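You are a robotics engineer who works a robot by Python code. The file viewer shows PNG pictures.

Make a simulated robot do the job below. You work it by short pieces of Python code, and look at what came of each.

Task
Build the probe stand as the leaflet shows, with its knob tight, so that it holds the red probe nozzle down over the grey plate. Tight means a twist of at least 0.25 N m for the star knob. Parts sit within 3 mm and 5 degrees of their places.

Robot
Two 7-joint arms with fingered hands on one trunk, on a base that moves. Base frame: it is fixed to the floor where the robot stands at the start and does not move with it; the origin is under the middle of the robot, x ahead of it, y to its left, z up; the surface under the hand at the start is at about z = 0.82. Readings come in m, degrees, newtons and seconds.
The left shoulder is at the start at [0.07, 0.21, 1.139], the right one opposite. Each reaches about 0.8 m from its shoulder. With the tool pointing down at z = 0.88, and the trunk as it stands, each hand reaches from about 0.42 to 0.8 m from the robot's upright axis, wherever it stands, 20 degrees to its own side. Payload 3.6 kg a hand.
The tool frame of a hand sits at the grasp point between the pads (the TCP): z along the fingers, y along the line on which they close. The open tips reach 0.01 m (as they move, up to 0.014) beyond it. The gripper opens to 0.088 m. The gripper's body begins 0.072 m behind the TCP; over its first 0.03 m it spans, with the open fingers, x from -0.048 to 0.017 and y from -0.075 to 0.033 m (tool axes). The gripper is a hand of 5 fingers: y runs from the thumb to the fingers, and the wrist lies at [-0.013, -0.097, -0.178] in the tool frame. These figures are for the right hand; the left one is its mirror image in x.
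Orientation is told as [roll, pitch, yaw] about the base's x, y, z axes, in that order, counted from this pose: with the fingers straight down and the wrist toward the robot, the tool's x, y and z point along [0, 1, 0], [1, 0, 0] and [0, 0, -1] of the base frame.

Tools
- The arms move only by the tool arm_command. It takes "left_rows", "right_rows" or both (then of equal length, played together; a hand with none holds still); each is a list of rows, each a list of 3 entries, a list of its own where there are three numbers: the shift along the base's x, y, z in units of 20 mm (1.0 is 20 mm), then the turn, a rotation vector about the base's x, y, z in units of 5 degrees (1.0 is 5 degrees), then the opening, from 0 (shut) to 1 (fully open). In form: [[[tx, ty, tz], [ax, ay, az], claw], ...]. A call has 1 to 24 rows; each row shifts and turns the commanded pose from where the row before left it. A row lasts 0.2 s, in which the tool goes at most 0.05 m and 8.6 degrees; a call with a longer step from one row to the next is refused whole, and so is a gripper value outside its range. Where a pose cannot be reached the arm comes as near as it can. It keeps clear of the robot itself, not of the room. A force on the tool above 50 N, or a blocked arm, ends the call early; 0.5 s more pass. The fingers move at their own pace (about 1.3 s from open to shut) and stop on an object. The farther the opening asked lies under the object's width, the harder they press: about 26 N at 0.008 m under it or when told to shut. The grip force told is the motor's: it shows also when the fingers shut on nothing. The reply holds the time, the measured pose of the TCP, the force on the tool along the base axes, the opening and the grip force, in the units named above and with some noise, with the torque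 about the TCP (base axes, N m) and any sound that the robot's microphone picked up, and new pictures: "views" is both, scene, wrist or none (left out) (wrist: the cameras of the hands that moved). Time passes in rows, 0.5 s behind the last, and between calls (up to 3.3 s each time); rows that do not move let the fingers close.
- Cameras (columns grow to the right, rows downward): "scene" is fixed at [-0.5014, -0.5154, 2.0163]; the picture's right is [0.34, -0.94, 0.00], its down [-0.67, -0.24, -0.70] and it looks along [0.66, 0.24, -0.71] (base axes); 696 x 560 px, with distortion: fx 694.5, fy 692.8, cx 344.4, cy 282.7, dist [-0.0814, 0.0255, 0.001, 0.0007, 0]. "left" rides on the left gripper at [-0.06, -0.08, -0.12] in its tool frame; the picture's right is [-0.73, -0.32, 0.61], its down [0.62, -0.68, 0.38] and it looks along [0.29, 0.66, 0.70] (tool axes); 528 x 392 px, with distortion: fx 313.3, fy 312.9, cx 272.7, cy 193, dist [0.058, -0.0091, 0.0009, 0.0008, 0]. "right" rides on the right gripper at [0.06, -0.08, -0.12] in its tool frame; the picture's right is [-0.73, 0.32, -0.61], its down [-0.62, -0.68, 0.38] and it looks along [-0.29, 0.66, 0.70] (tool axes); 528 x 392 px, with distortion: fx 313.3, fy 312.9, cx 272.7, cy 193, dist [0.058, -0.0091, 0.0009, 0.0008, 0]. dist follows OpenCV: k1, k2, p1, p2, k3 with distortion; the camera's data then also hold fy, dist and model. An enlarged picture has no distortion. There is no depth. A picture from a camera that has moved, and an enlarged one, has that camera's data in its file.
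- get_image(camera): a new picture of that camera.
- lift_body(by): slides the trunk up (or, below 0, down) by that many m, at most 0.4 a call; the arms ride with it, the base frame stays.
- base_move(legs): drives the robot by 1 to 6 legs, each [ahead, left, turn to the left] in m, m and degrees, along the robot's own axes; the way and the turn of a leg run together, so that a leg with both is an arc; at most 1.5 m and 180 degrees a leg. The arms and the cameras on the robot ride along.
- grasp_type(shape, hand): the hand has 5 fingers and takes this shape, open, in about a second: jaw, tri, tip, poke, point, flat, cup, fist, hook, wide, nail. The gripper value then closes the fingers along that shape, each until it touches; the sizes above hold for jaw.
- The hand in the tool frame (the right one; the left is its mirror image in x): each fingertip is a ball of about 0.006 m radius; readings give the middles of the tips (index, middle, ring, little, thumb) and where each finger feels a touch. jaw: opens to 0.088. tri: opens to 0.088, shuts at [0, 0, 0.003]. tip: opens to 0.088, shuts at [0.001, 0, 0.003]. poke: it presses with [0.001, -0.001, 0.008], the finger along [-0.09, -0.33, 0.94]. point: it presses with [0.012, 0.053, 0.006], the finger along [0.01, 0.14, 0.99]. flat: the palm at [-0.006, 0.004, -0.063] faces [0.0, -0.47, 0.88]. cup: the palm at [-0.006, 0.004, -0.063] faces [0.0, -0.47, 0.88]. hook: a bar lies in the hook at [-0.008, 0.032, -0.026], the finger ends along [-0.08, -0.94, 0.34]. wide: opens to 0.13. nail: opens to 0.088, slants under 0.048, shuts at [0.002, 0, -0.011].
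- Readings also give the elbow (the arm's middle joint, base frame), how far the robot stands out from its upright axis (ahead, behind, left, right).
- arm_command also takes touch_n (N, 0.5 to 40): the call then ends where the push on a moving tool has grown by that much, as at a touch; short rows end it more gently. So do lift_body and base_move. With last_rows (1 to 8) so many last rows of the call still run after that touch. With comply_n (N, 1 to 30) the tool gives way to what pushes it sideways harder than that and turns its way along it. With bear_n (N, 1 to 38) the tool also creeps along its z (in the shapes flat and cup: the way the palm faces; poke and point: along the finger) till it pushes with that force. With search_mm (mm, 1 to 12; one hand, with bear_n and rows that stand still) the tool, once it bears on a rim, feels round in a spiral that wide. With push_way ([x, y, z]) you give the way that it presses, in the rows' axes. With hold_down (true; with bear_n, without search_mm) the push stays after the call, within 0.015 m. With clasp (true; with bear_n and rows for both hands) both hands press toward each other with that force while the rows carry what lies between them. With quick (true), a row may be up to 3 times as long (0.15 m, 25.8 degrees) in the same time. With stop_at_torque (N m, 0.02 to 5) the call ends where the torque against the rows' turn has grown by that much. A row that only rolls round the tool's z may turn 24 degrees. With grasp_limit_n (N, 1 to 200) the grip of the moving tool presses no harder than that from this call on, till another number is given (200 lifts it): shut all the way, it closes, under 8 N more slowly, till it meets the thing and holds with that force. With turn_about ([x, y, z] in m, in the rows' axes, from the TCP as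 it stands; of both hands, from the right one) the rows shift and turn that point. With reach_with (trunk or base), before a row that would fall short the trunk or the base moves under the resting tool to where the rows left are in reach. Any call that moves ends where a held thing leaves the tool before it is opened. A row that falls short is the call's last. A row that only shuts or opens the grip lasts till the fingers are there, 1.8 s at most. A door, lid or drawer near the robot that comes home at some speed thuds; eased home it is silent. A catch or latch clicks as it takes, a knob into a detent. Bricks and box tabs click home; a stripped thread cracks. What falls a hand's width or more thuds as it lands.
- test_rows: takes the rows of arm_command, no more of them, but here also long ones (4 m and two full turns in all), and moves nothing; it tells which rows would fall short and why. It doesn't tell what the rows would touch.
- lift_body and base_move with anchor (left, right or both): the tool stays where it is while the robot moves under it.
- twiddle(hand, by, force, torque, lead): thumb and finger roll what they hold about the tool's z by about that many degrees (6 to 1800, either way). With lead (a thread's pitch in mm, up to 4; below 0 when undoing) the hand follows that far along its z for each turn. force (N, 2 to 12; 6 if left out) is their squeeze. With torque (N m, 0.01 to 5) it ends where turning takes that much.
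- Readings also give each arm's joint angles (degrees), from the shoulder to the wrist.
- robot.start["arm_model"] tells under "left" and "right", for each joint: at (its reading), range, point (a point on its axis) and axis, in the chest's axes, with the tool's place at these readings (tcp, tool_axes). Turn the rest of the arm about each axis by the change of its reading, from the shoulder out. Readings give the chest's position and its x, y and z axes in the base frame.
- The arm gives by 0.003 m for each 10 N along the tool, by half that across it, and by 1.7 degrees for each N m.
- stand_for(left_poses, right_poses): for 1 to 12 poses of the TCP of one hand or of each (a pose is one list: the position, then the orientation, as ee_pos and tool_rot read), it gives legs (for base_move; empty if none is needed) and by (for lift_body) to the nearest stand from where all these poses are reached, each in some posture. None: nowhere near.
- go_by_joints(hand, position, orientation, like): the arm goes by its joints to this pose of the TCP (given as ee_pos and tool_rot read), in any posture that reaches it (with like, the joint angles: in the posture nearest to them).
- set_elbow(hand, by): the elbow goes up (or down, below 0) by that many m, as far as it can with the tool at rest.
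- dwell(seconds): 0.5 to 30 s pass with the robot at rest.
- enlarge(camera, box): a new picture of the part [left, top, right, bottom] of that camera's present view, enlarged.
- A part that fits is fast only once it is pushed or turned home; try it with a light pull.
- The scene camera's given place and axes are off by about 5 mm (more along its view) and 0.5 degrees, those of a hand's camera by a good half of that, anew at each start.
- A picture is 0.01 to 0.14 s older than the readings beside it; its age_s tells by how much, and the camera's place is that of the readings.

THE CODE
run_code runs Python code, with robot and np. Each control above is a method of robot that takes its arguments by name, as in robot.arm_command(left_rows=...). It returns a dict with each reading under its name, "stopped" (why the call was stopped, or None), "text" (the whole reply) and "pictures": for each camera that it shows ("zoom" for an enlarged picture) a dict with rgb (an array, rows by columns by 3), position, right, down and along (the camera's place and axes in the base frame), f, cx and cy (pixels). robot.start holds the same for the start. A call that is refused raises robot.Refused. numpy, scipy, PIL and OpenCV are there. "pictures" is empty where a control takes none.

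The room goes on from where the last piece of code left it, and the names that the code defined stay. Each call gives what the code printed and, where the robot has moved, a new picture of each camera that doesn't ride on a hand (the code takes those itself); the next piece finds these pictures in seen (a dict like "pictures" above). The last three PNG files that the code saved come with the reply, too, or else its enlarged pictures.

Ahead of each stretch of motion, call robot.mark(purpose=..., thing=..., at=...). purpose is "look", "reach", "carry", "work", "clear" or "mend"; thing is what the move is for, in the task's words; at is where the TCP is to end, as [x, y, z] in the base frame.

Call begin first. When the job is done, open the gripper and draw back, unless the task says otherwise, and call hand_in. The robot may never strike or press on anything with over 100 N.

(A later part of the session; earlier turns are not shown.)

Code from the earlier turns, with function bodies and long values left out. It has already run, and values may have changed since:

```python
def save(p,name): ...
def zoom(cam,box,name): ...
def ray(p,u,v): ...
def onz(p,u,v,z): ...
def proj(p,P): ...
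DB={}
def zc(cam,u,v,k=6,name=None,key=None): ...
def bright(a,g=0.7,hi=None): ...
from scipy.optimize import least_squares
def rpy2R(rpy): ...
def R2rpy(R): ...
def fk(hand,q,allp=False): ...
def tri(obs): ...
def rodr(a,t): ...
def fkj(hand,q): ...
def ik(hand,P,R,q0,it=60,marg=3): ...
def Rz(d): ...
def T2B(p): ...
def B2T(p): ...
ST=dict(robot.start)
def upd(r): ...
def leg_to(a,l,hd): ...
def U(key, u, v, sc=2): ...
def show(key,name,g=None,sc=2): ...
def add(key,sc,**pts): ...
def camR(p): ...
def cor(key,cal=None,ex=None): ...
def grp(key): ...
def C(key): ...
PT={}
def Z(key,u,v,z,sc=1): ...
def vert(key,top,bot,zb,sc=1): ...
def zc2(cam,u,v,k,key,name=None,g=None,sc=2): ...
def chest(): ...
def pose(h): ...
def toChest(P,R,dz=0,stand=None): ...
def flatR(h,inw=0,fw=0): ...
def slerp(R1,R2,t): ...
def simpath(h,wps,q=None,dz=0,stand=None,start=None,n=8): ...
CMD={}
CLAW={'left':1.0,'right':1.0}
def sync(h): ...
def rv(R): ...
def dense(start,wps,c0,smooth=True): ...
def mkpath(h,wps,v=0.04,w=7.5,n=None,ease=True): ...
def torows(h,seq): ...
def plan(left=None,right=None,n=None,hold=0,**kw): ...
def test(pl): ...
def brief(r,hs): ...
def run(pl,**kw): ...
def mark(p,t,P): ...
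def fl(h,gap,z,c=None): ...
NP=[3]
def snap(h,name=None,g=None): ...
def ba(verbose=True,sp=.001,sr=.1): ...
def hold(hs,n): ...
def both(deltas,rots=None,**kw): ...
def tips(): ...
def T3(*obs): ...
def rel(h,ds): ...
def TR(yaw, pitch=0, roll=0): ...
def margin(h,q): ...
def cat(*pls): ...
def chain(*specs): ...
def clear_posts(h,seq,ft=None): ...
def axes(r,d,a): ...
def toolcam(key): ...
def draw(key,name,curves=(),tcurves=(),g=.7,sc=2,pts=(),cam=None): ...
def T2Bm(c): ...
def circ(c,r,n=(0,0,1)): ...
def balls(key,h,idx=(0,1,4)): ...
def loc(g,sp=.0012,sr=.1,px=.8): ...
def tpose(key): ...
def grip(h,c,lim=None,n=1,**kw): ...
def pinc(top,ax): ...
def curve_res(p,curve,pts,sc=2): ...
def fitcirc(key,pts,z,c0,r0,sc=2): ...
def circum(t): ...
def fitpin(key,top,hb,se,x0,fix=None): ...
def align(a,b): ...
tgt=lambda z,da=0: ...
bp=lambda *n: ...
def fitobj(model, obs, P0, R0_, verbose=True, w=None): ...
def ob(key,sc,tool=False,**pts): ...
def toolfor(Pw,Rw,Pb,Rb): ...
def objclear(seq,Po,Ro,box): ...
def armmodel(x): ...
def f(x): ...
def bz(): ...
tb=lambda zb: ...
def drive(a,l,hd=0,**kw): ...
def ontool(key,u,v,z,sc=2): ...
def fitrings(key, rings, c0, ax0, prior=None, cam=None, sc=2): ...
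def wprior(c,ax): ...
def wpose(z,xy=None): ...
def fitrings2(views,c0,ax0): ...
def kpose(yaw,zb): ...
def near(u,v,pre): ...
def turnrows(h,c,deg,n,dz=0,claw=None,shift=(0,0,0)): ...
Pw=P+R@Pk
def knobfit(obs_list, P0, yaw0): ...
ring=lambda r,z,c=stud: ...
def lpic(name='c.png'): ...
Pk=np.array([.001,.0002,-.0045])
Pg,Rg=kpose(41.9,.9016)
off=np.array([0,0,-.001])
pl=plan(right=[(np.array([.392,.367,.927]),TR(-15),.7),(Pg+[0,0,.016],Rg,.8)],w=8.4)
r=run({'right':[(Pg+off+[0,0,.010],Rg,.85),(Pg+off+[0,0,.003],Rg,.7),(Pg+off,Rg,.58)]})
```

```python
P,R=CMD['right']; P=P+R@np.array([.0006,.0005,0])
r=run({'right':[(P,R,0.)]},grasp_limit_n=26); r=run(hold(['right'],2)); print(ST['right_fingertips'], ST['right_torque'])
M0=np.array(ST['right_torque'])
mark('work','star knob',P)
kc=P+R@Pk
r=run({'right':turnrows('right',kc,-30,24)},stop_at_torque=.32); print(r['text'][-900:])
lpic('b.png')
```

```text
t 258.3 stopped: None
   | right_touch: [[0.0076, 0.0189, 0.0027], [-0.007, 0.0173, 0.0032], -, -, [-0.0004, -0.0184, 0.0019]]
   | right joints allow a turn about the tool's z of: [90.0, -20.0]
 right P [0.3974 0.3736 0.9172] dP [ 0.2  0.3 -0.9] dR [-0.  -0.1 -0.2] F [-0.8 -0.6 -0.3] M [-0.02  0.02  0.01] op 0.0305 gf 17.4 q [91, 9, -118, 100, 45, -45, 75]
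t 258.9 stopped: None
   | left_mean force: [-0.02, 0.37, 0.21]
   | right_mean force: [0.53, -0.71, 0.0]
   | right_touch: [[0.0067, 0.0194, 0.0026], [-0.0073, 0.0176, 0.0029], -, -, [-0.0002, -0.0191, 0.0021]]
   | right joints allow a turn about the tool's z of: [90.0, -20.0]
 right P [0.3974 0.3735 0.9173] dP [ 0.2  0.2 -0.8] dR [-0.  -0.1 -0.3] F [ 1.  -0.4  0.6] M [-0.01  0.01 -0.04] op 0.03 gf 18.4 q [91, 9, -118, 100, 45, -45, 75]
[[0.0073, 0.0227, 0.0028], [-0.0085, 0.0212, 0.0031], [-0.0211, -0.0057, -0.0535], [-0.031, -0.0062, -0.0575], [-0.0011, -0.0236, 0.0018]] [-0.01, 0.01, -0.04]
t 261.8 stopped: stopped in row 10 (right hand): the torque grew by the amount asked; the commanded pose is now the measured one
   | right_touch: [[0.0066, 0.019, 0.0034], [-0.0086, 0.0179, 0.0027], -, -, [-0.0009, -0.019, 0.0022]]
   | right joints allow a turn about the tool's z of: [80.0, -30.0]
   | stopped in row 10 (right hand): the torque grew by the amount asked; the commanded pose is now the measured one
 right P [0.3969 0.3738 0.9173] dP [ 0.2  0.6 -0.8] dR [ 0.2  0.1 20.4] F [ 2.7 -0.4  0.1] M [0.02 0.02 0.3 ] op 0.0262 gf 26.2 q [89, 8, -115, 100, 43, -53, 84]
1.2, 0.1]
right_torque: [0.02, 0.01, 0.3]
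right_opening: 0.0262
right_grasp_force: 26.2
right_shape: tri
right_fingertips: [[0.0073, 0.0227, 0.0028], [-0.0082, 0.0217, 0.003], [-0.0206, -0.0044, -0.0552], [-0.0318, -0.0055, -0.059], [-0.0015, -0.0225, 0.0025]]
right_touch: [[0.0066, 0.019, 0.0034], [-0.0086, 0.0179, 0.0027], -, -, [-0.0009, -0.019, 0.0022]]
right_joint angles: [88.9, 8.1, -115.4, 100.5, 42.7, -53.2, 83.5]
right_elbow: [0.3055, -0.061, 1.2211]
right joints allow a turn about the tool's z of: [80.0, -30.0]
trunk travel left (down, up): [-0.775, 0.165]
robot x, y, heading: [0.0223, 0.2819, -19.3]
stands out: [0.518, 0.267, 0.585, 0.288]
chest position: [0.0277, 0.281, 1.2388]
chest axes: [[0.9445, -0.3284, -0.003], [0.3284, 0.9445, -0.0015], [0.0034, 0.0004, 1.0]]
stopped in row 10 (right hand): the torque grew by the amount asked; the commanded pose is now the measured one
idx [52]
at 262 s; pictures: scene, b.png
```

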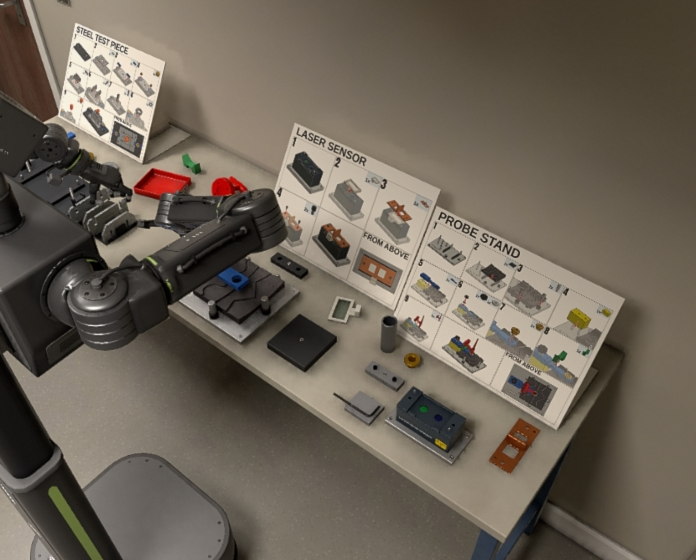

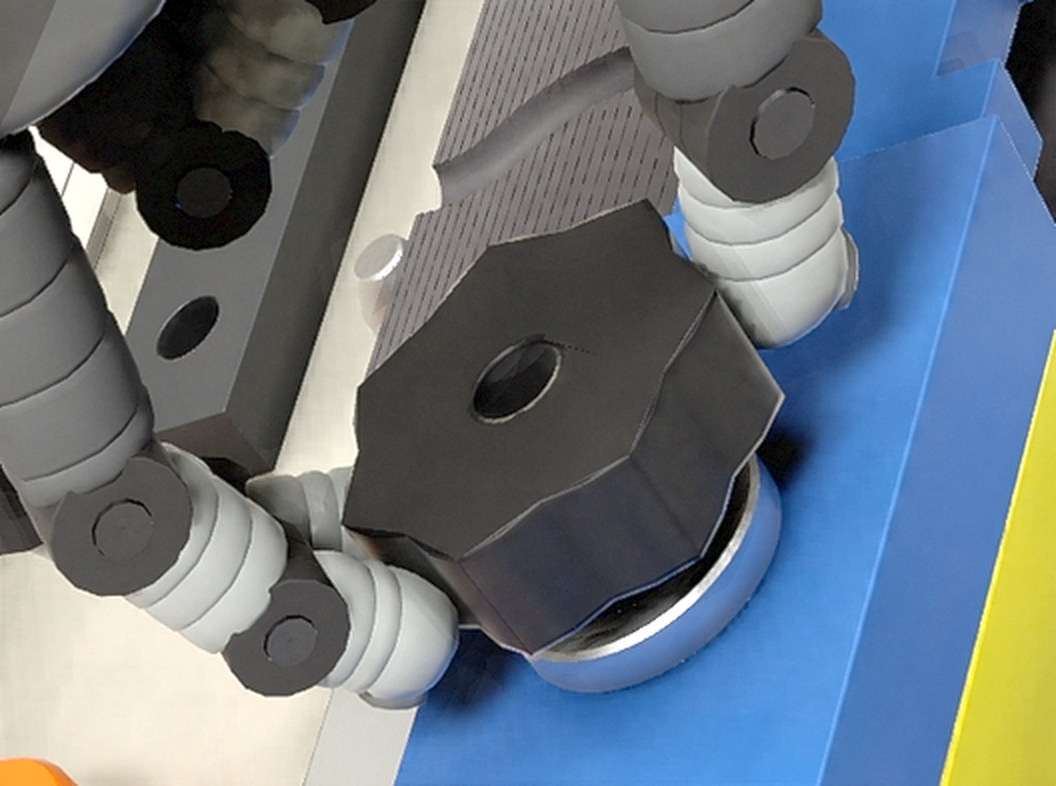

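```python
kc=CMD['right'][0]+CMD['right'][1]@Pk
r=run({'right':turnrows('right',kc,-8,8,shift=(.0003,0,0))},stop_at_torque=.11); print(r['text'][-200:]); print(ST['right_tool_rot'],ST['right_torque'])
lpic('b.png')
x=knobfit([('l52_a',2,'c',(516,380))]+[('l52_a',2,'t',q) for q in [(458,561),(630,455),(342,524),(358,388),(487,247),(648,199),(718,290)]]+[('l52_a',2,'b',q) for q in [(531,655),(701,558),(783,396)]],Pw,0)
```

```text
t 263.9 stopped: None
   | right_touch: [[0.0069, 0.0191, 0.0033], [-0.0069, 0.0178, 0.0031], -, -, [0.0012, -0.0185, 0.0017]]
   | right joints allow a turn about the tool's z of: [70.0, -40.0]
 right P [0.3979 0.3724 0.9172] dP [ 0.8 -1.3 -0.1] dR [ 0.1  0.2 -0.1] F [ 0.9 -4.5  0.1] M [-0.03  0.03  0.36] op 0.0262 gf 25.9 q [88, 7, -114, 100, 42, -60, 90]
ing: [0.0223, 0.2818, -19.3]
stands out: [0.52, 0.267, 0.584, 0.282]
chest position: [0.0271, 0.281, 1.2397]
chest axes: [[0.9445, -0.3284, -0.0026], [0.3284, 0.9445, -0.0008], [0.0027, -0.0001, 1.0]]
[0.4, 0.1, 5.2] [-0.02, 0.04, 0.36]
idx [53]
knob [ 0.3968  0.374   0.9236 37.6117] yaw mod 37.6 res [0.1 1.3 1.1 0.5 0.7 1.3 0.8 2.1 1.7 0.4 0.7]
at 264 s; pictures: scene, b.png
```

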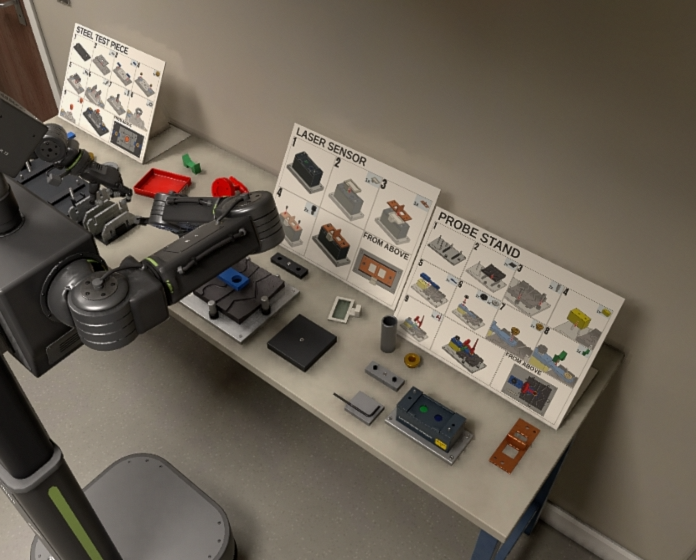

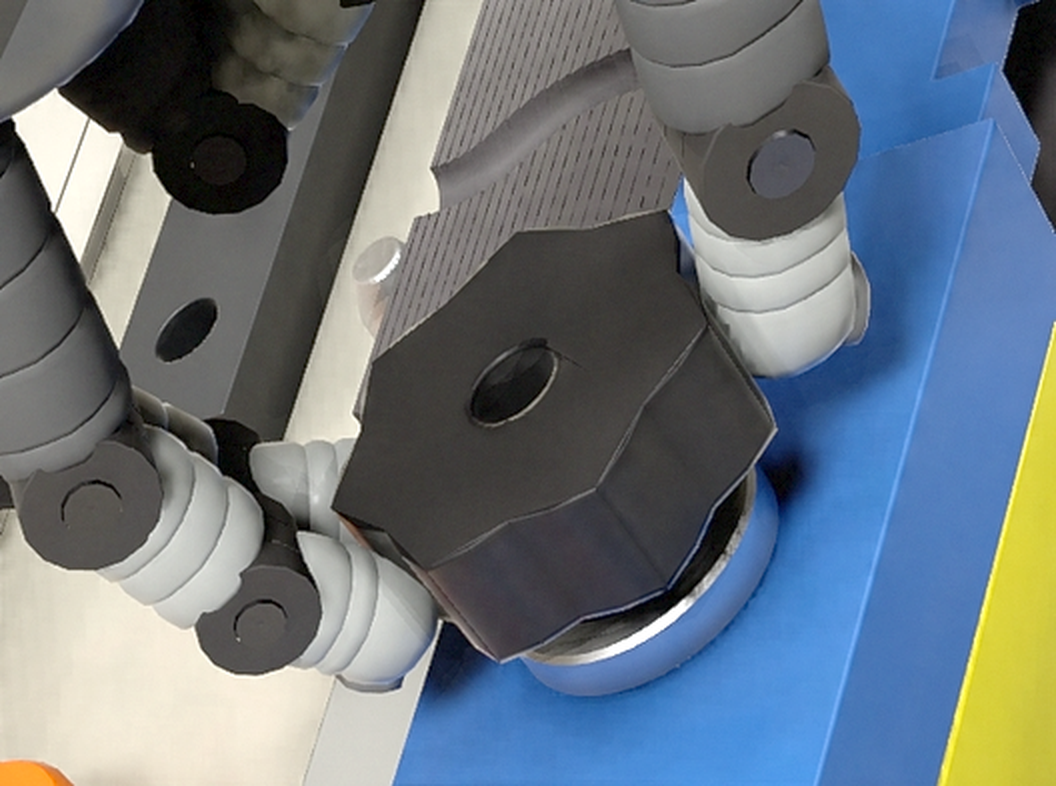

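```python
k=snap('right'); 
pr=T2B(np.array([.66,.5,.85])); u,v=proj(DB[k],pr)[0]; print(u,v)
zc2('right',u,v,3,'r53_p','a.png',.9)
u,v=proj(seen['scene'],pr)[0]; zc2('scene',u,v,6,'s53_p','b.png',.8,1.5)
u,v=proj(seen['scene'],PT['bushY'])[0]; zc2('scene',u,v,6,'s53_b','c.png',.8,1.5)
print([k for k in DB if 'probe' in k or k.endswith('_p') or 'leaf' in k or 'lf' in k]); print(list(DB.keys()))
```

```text
308.92647965335163 73.41107911182226
['s0_probe', 'l0_probe', 'l1_probe', 'l9_probe', 'l38_p', 'r53_p', 's53_p']
['S0', 'L0', 'R0', 's0_probe', 's0_pins', 's0_baseL', 's0_baseR', 's0_knob', 'l0_probe', 'l0_arm', 'l0_base', 'L1', 'R1', 'S1', 's1_block', 's1_base', 's1_tube', 'r1_plate', 'r1_pins', 'l1_base', 'l1_pins', 'l1_probe', 'r1_knob', 's1_pl', 'r1_plN', 's1_plNL', 's2_h', 'r2_knob', 'r2_pins', 'L2', 'l2_saddle', 'l2_base', 's2_saddle', 'l3_full', 'r3_full', 'l3_a', 'l3_b', 's3_plate', 'r3_a', 'r3_b', 'r3_c', 's4_plate', 'l4_full', 'r4_full', 'l5_f', 'r5_f', 'r5_full', 'l5_full', 's6_plate', 'r6_full', 'l6_full', 's7_plate', 'r7_full', 'l7_full', 'l7_a', 'l7_b', 'r7_a', 's8_plate', 'r8_full', 'l8_full', 'r9_full', 'l9_full', 'l9_block', 'l9_arm', 'l9_probe', 'l9_saddle', 'r10_full', 's10_plate', 'r11_full', 's11_plate', 'r12_full', 's12_plate', 'r12_a', 'r13_a', 'r14_a', 'r14_full', 's14_a', 'r14_b', 'r14_c', 'r15_a', 'r16_a', 'r17_a', 's17_a', 'r18_c', 'r19_c', 'r19_full', 'r19_a', 'r20_a', 'r21_full', 'l21_a', 's21_a', 's21_b', 'l21_full', 'l21_b', 'l22_a', 's22_b', 'l23_a', 's23_b', 'l24_full', 's24_b', 'l24_a', 'l24_b', 'l24_c', 's25_b', 'l25_a', 'l26_full', 's26_b', 's27_b', 'l27_a', 's28_b', 'l28_a', 'l29_full', 's29_b', 'l29_a', 'l29_b', 'l29_c', 's30_b', 'l30_a', 's31_b', 'l31_a', 's32_leg', 's32_b', 'l33_full', 'l33_a', 'l34_a', 's34_a', 'l35_a', 's35_a',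 'l36_a', 'l37_a', 's37_a', 'l38_full', 'l38_p', 'l39_full', 'l39_a', 'l39_b', 's39_a', 'l40_a', 's40_a', 'l41_a', 's41_a', 's42_k', 's42_a', 'r43_a', 'l43_full', 's43_k', 'r44_a', 's44_k', 'r45_full', 'l45_a', 's45_a', 'r45_a', 'r45_b', 'r45_c', 'r46_full', 'r46_a', 'r46_b', 'l46_a', 'r46_c', 'r47_full', 'r47_a', 'l47_a', 'l48_a', 'l49_a', 'r49_full', 'l50_a', 'r50_full', 'l51_a', 'r51_full', 'l52_a', 'l53_a', 'r53_full', 'r53_p', 's53_p', 's53_b']
at 264 s; pictures: a.png, b.png, c.png
```

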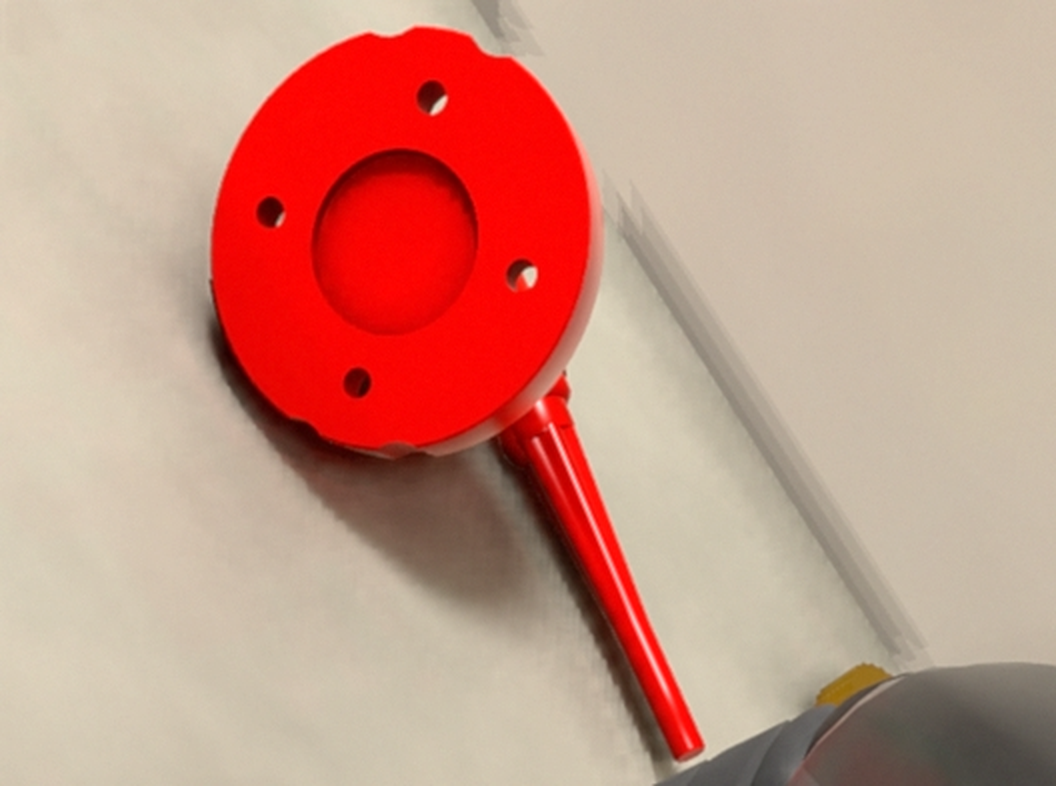

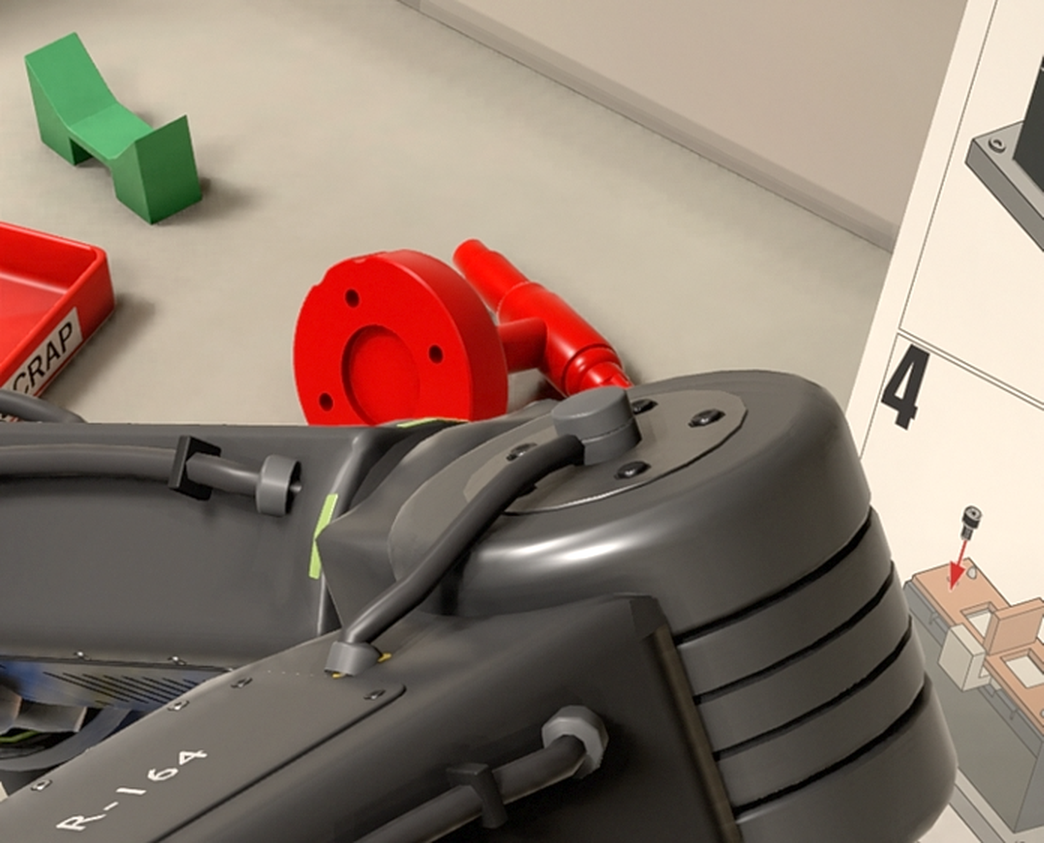

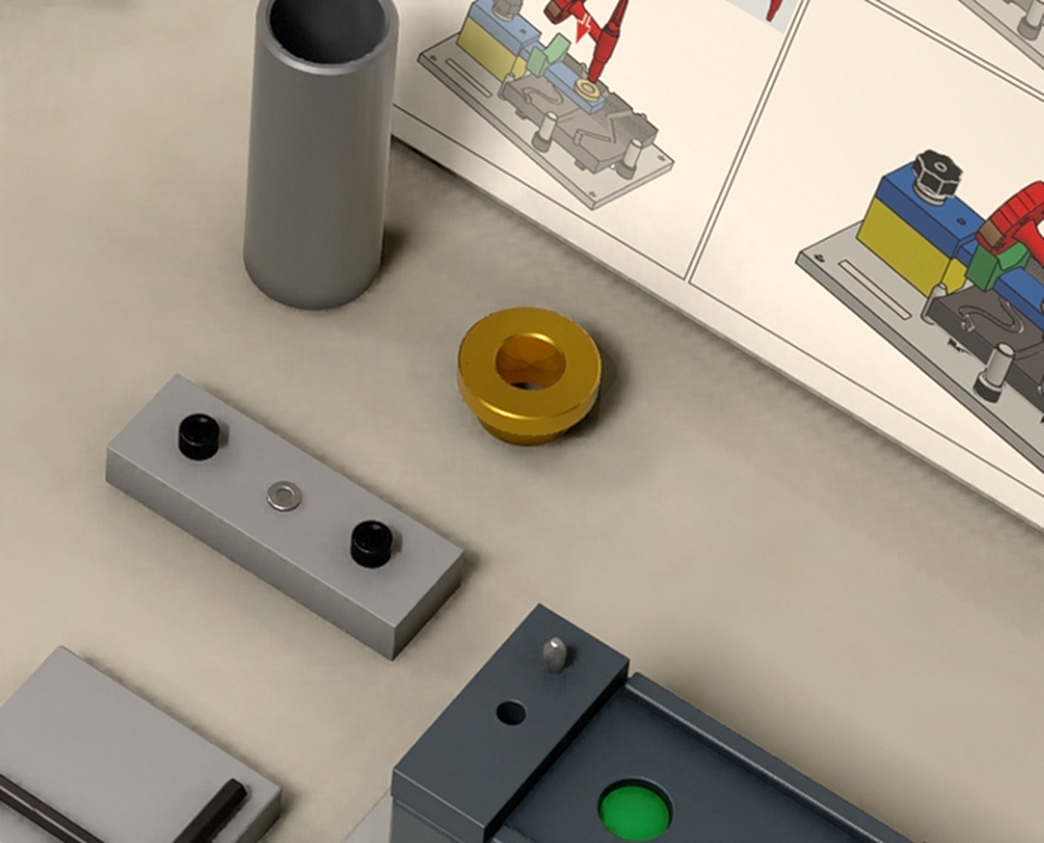

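```python
P,R=CMD['right']
bush=np.array([.4909,-.1901,.839])
Rb=TR(-25)
mark('clear','star knob',P+[0,0,.03])
CLAW['right']=.58
r=run(hold(['right'],1))
mark('reach','yellow bush',bush)
pl=plan(right=[(P+[0,0,.022],R,.58),(np.array([.41,.31,.97]),TR(16),.58),(np.array([.45,-.02,.985]),TR(-12),.58),(np.array([.478,-.17,.96]),TR(-23),.58),(bush+[-.003,0,.045],Rb,.58)],v=.046)
test(pl); simpath('right',[x[:2] for x in pl['right'][1::3]],n=3)
```

```text
t 265.5 stopped: None
   | left_mean force: [-0.07, 0.13, 0.22]
   | right_mean force: [-0.04, -1.11, 0.02]
   | right joints allow a turn about the tool's z of: [70.0, -40.0]
 right P [0.3964 0.3749 0.9188] dP [-0.7  1.1  1.5] dR [ 0.2  0.1 -0.9] F [-0.7 -0.2  0.2] M [-0.01  0.02 -0.01] op 0.0523 gf 0.0 q [87, 7, -114, 100, 42, -61, 91]
18 rows: every row is in reach
right fingertips at the last pose, as now bent (base frame): [[0.427, -0.356, 0.88], [0.416, -0.367, 0.881], [0.381, -0.35, 0.932], [0.373, -0.357, 0.938], [0.376, -0.315, 0.881]]
right [0.403 0.346 0.961] err 0.0 0.0 [  93.   12. -111.  106.   47.  -64.   91.]
right [0.421 0.227 0.977] err 0.0 0.0 [  97.   30. -114.  117.   46.  -66.   93.]
right [0.434 0.108 0.983] err 0.0 0.0 [ 100.   49. -118.  121.   45.  -63.   89.]
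right [ 0.449 -0.012  0.985] err 0.0 0.0 [ 103.   64. -121.  116.   48.  -58.   80.]
right [ 0.471 -0.141  0.972] err 0.1 0.1 [ 104.   72. -123.  101.   54.  -48.   67.]
right [ 0.486 -0.189  0.901] err 0.1 0.1 [  93.   66. -126.   85.   52.  -36.   72.]
at 266 s; pictures: scene
```

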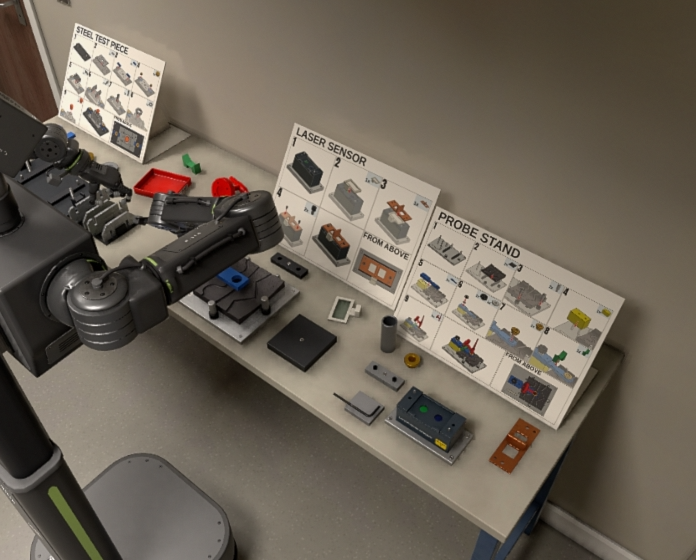

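```python
r=run(pl)
NP[0]+=1; k=snap('right','a.png',.8); print(NP)
u,v=proj(DB[k],PT['bushY'])[0]; zc2('right',u,v,4,f'r{NP[0]}_a','b.png',.8)
u,v=proj(seen['scene'],T2B(np.array([.4,.28,.88])))[0]; zc2('scene',u,v,5,f's{NP[0]}_a','c.png',.8,1.5)
```

```text
t 270.4 stopped: None
   | right joints allow a turn about the tool's z of: [100.0, -20.0]
 right P [ 0.4881 -0.1919  0.884 ] dP [ 0.2 -1.8  0. ] dR [-0.2  0.1 -0.9] F [ 1.1  0.3 -0.2] M [0.03 0.   0.  ] op 0.0522 gf 0.0 q [88, 65, -121, 84, 49, -37, 74]
[54]
at 270 s; pictures: scene, a.png, b.png, c.png
```

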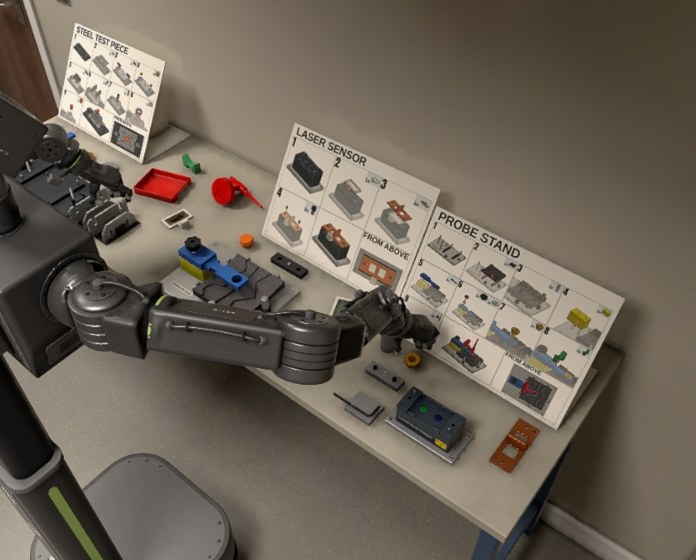

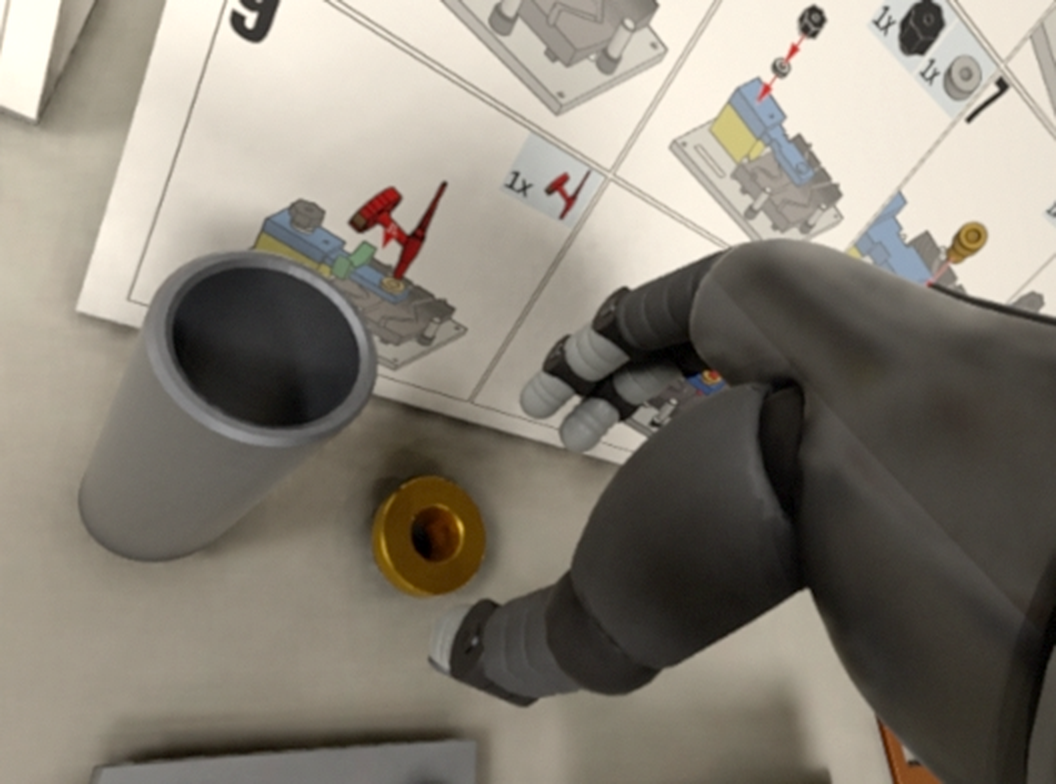

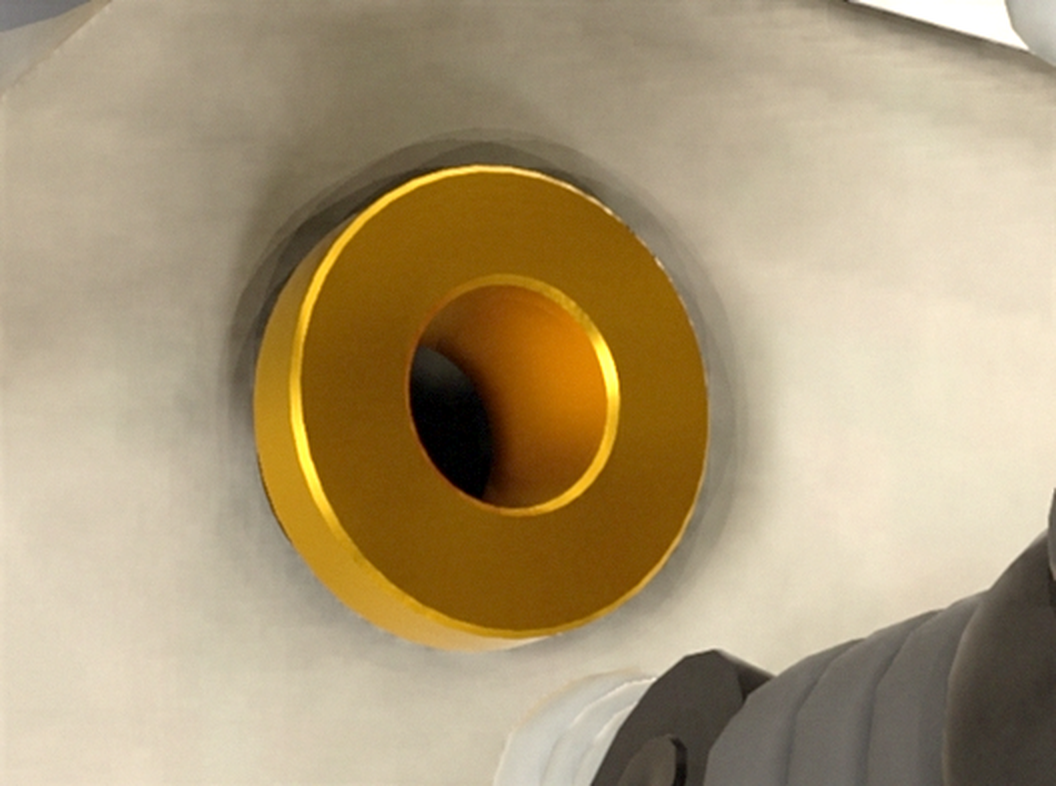

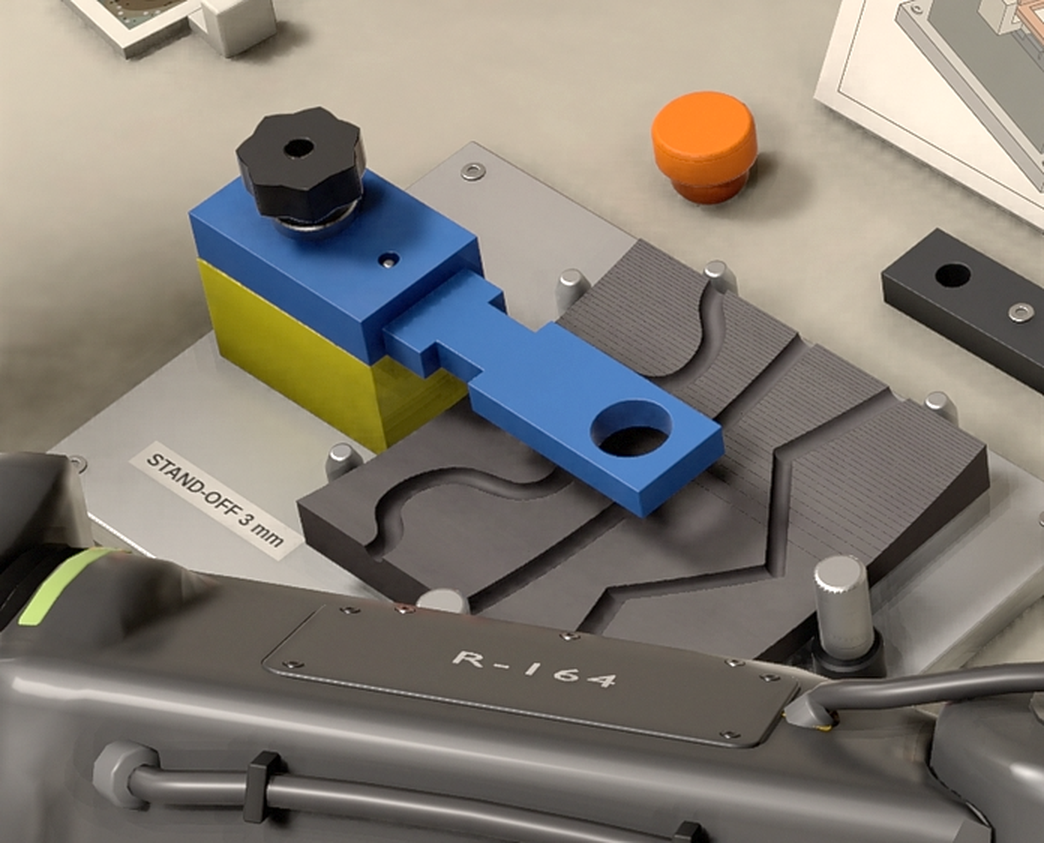

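```python
zc2('right',190,130,4,'r54_leaf','a.png',.9)
u,v=proj(seen['scene'],pr)[0]; zc2('scene',u,v,6,'s54_p','b.png',.8,1.5)
zc2('scene',500,370,5,'s54_leaf','c.png',.9,1.5)
```

```text
at 270 s; pictures: a.png, b.png, c.png
```

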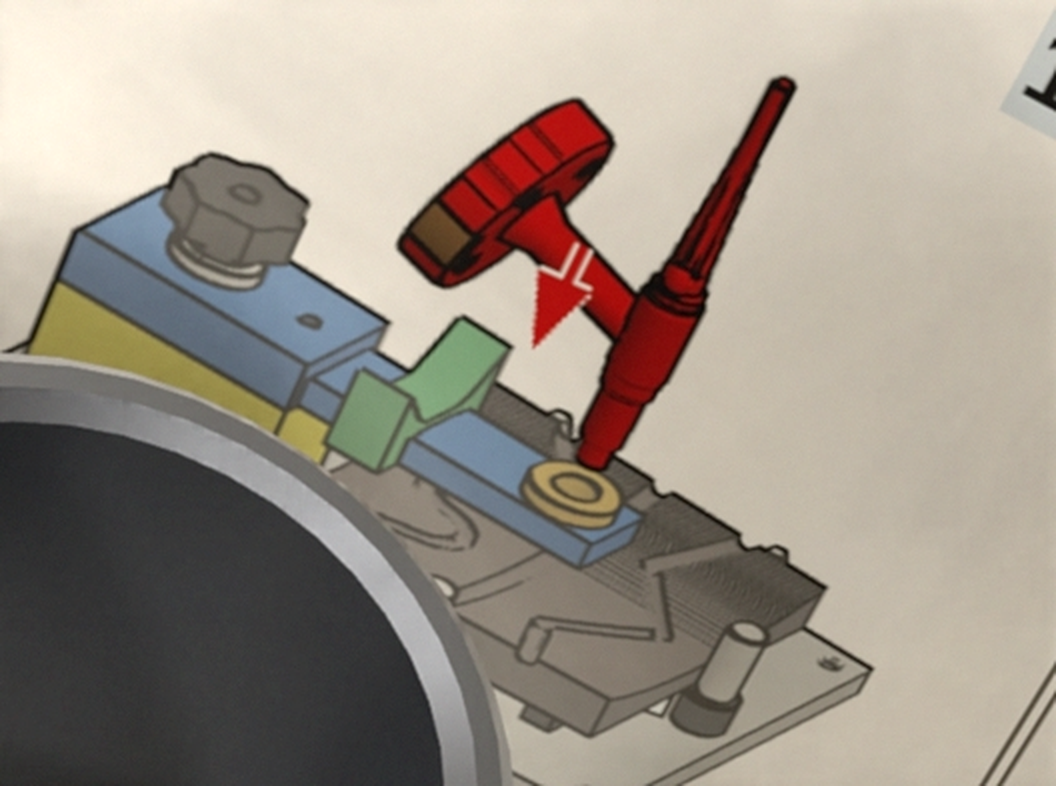

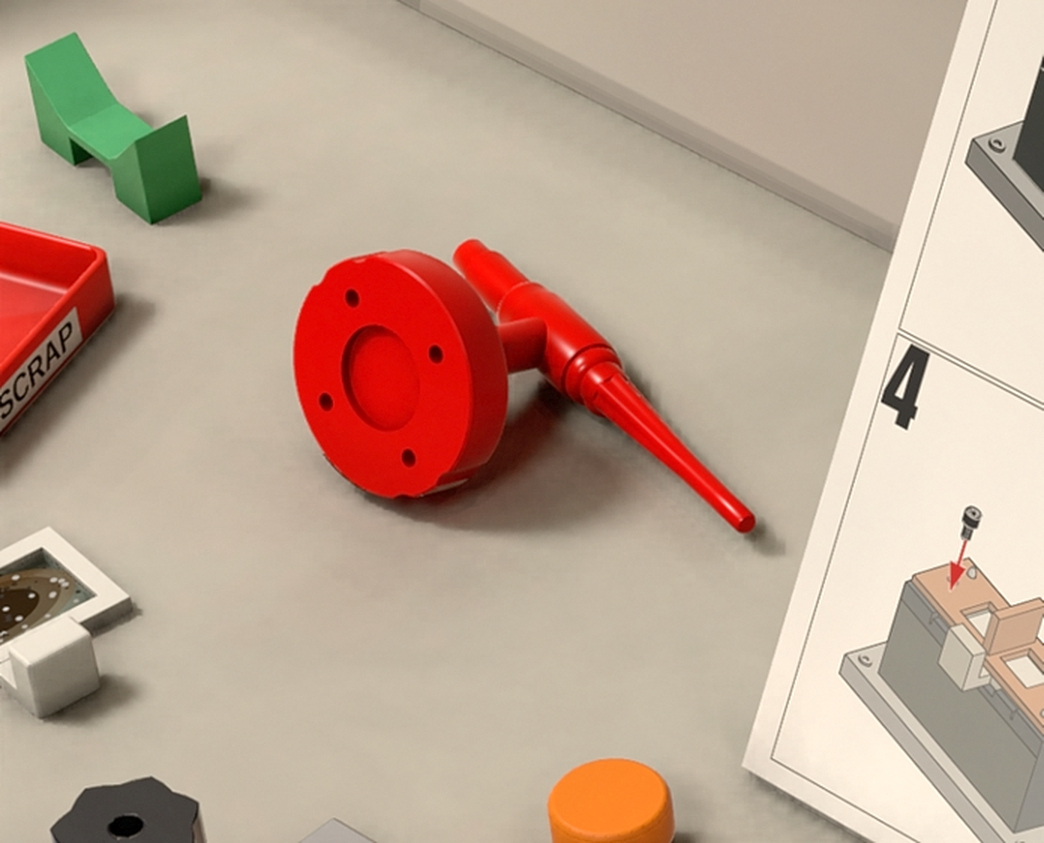

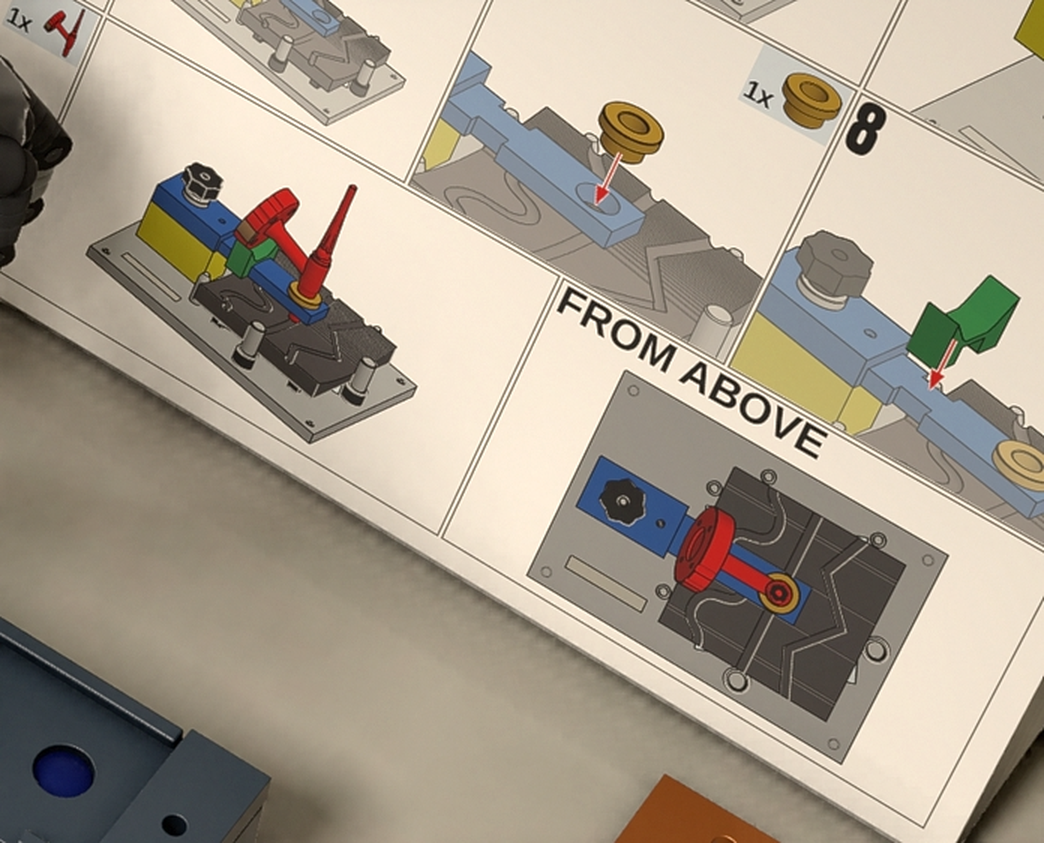

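```python
print(T3(('r54_a',513,396,2),('s53_b',531,361,1.5)))
top=[(303,400),(312,300),(347,234),(400,192),(480,172),(560,189),(640,246),(689,320),(705,410),(693,505),(648,579),(580,621),(510,631),(430,606),(361,553),(321,480)]
inn=[(505,275),(570,300),(610,355),(620,410),(600,475),(560,508),(520,517),(460,492),(420,440),(407,385),(420,325),(460,287)]
low=[(254,400),(262,480),(295,555),(350,612),(420,643),(470,651)]
for z in (.838,.839,.840): print(z,fitcirc('r54_a',top,z,bush,.017)[0],fitcirc('r54_a',inn,z,bush,.009)[0])
x,_=fitcirc('r54_a',top,.839,bush,.017)
s=least_squares(lambda y:curve_res(C('r54_a'),T2Bm(circ([x[0],x[1],y[0]],x[2]+.0005)),low,2),[.834],x_scale=1e-3); print('flange bottom',s.x,s.fun.round(1))
draw('s53_b','a.png',curves=[circ([x[0],x[1],.839],x[2]+.0005),circ([x[0],x[1],s.x[0]],x[2]+.0005),circ([x[0],x[1],.8215],.0122)],sc=1.5,g=.8)
eye=[(590,430),(600,410),(630,398),(660,406),(672,425),(660,447),(630,458),(600,449)]
print('eye',fitcirc('s54_a',eye,.8875,[.397,.234],.0127,1.5))
for n,(u,v) in dict(eL=(723,425),eR=(640,492),nFL=(556,321),nFR=(469,383),nNL=(503,292),nNR=(421,351)).items(): print(n,Z('s54_a',u,v,.8875,1.5))
for n,(u,v) in dict(hFL=(476,238),hFR=(361,322),hNR=(189,213)).items(): print(n,Z('s54_a',u,v,.8955,1.5))
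print(Z('s54_a',297,148,.9236,1.5),Z('s54_a',388,262,.8944,1.5))
```

```text
(array([ 0.4909, -0.1905,  0.8395]), [0.0, 0.0])
0.838 [ 0.4915 -0.1913  0.0166] [ 0.4916 -0.1915  0.0087]
0.839 [ 0.4912 -0.1908  0.0165] [ 0.4913 -0.191   0.0087]
0.84 [ 0.491  -0.1903  0.0164] [ 0.491  -0.1905  0.0086]
flange bottom [0.8322] [-1.9 -0.   2.1  1.4 -2.  -0.9]
eye (array([0.3974, 0.2347, 0.0126]), array([-0.5,  0.7,  0.8, -0.8, -0.2,  0.5,  0.8, -0.7]))
eL [0.4159 0.2135 0.8875]
eR [0.3798 0.2132 0.8875]
nFL [0.416  0.2861 0.8875]
nFR [0.38   0.2874 0.8875]
nNL [0.4148 0.3084 0.8875]
nNR [0.3804 0.3092 0.8875]
hFL [0.4215 0.326  0.8955]
hFR [0.3728 0.3263 0.8955]
hNR [0.3727 0.4053 0.8955]
[0.3967 0.3748 0.9236] [0.3973 0.3405 0.8944]
at 270 s; pictures: a.png
```

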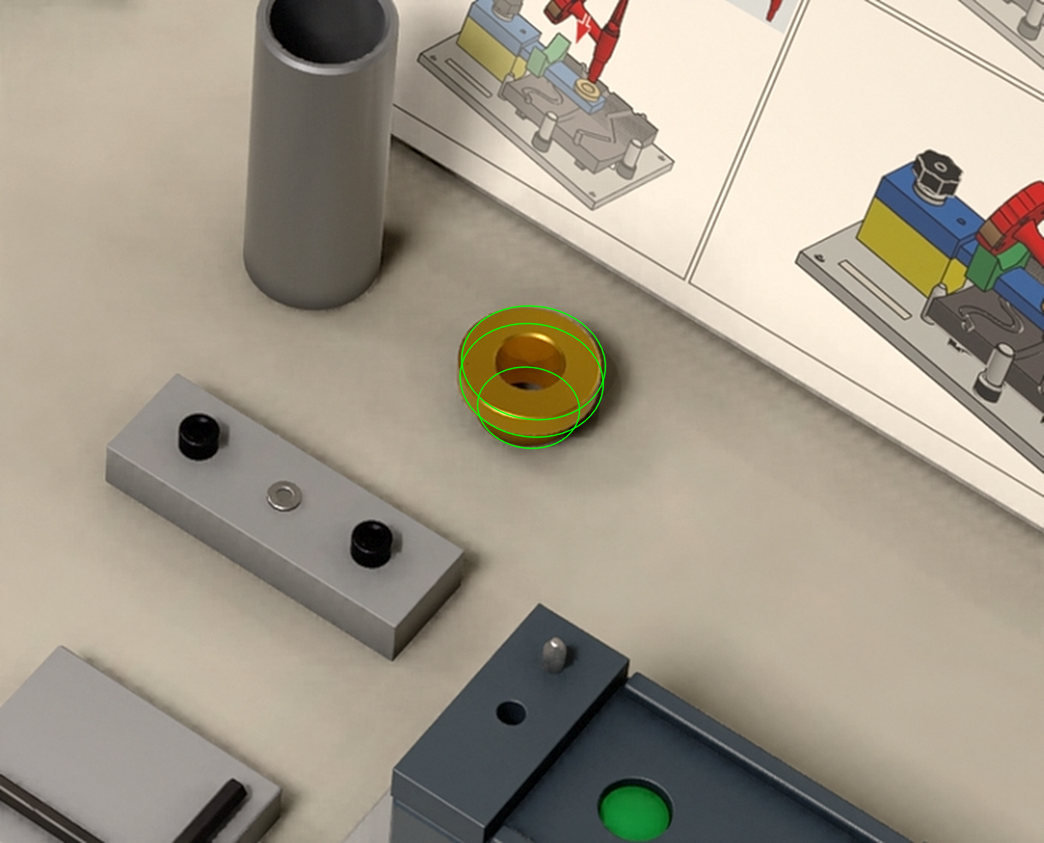

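```python
bush=np.array([.4909,-.1904,.8395])
P,R=CMD['right']; CMD['right']=((P+pose('right')[0])/2,R)
Pg=np.array([bush[0],bush[1],.839])-Rb@np.array([.0003,.0005,0])
mark('reach','yellow bush',Pg)
r=run(plan(right=[(Pg,Rb,CLAW['right'])],v=.018))
r=grip('right',0.,lim=12)
NP[0]+=1; k=snap('right'); zc2('right',266,248,3,f'r{NP[0]}_a','a.png',.8); print(NP)
```

```text
t 271.7 stopped: None
   | right joints allow a turn about the tool's z of: [90.0, -20.0]
 right P [ 0.4908 -0.1886  0.8401] dP [0.5 1.9 1.1] dR [-0.   0.1 -0.9] F [-0.7 -0.1  0.3] M [-0.02  0.03  0.  ] op 0.0522 gf 0.1 q [80, 61, -120, 77, 46, -32, 79]
t 273.3 stopped: None
   | left_mean force: [-0.13, 0.06, 0.0]
   | right_mean force: [0.07, 0.0, 0.29]
   | right_touch: [[0.0057, 0.0139, 0.0027], [-0.0064, 0.015, 0.0031], -, -, [-0.0005, -0.0171, 0.0028]]
   | right joints allow a turn about the tool's z of: [90.0, -20.0]
 right P [ 0.4907 -0.1889  0.84  ] dP [0.4 1.5 1. ] dR [-0.1  0.3 -0.9] F [ 0.6  0.5 -0.5] M [ 0.01 -0.01 -0.01] op 0.0268 gf 12.4 q [80, 61, -120, 77, 45, -32, 79]
[[0.0076, 0.0176, 0.0024], [-0.0082, 0.0177, 0.0027], [-0.0211, -0.0064, -0.0483], [-0.0299, -0.0072, -0.0532], [-0.0004, -0.0211, 0.0013]]
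[55]
at 273 s; pictures: scene, a.png
```

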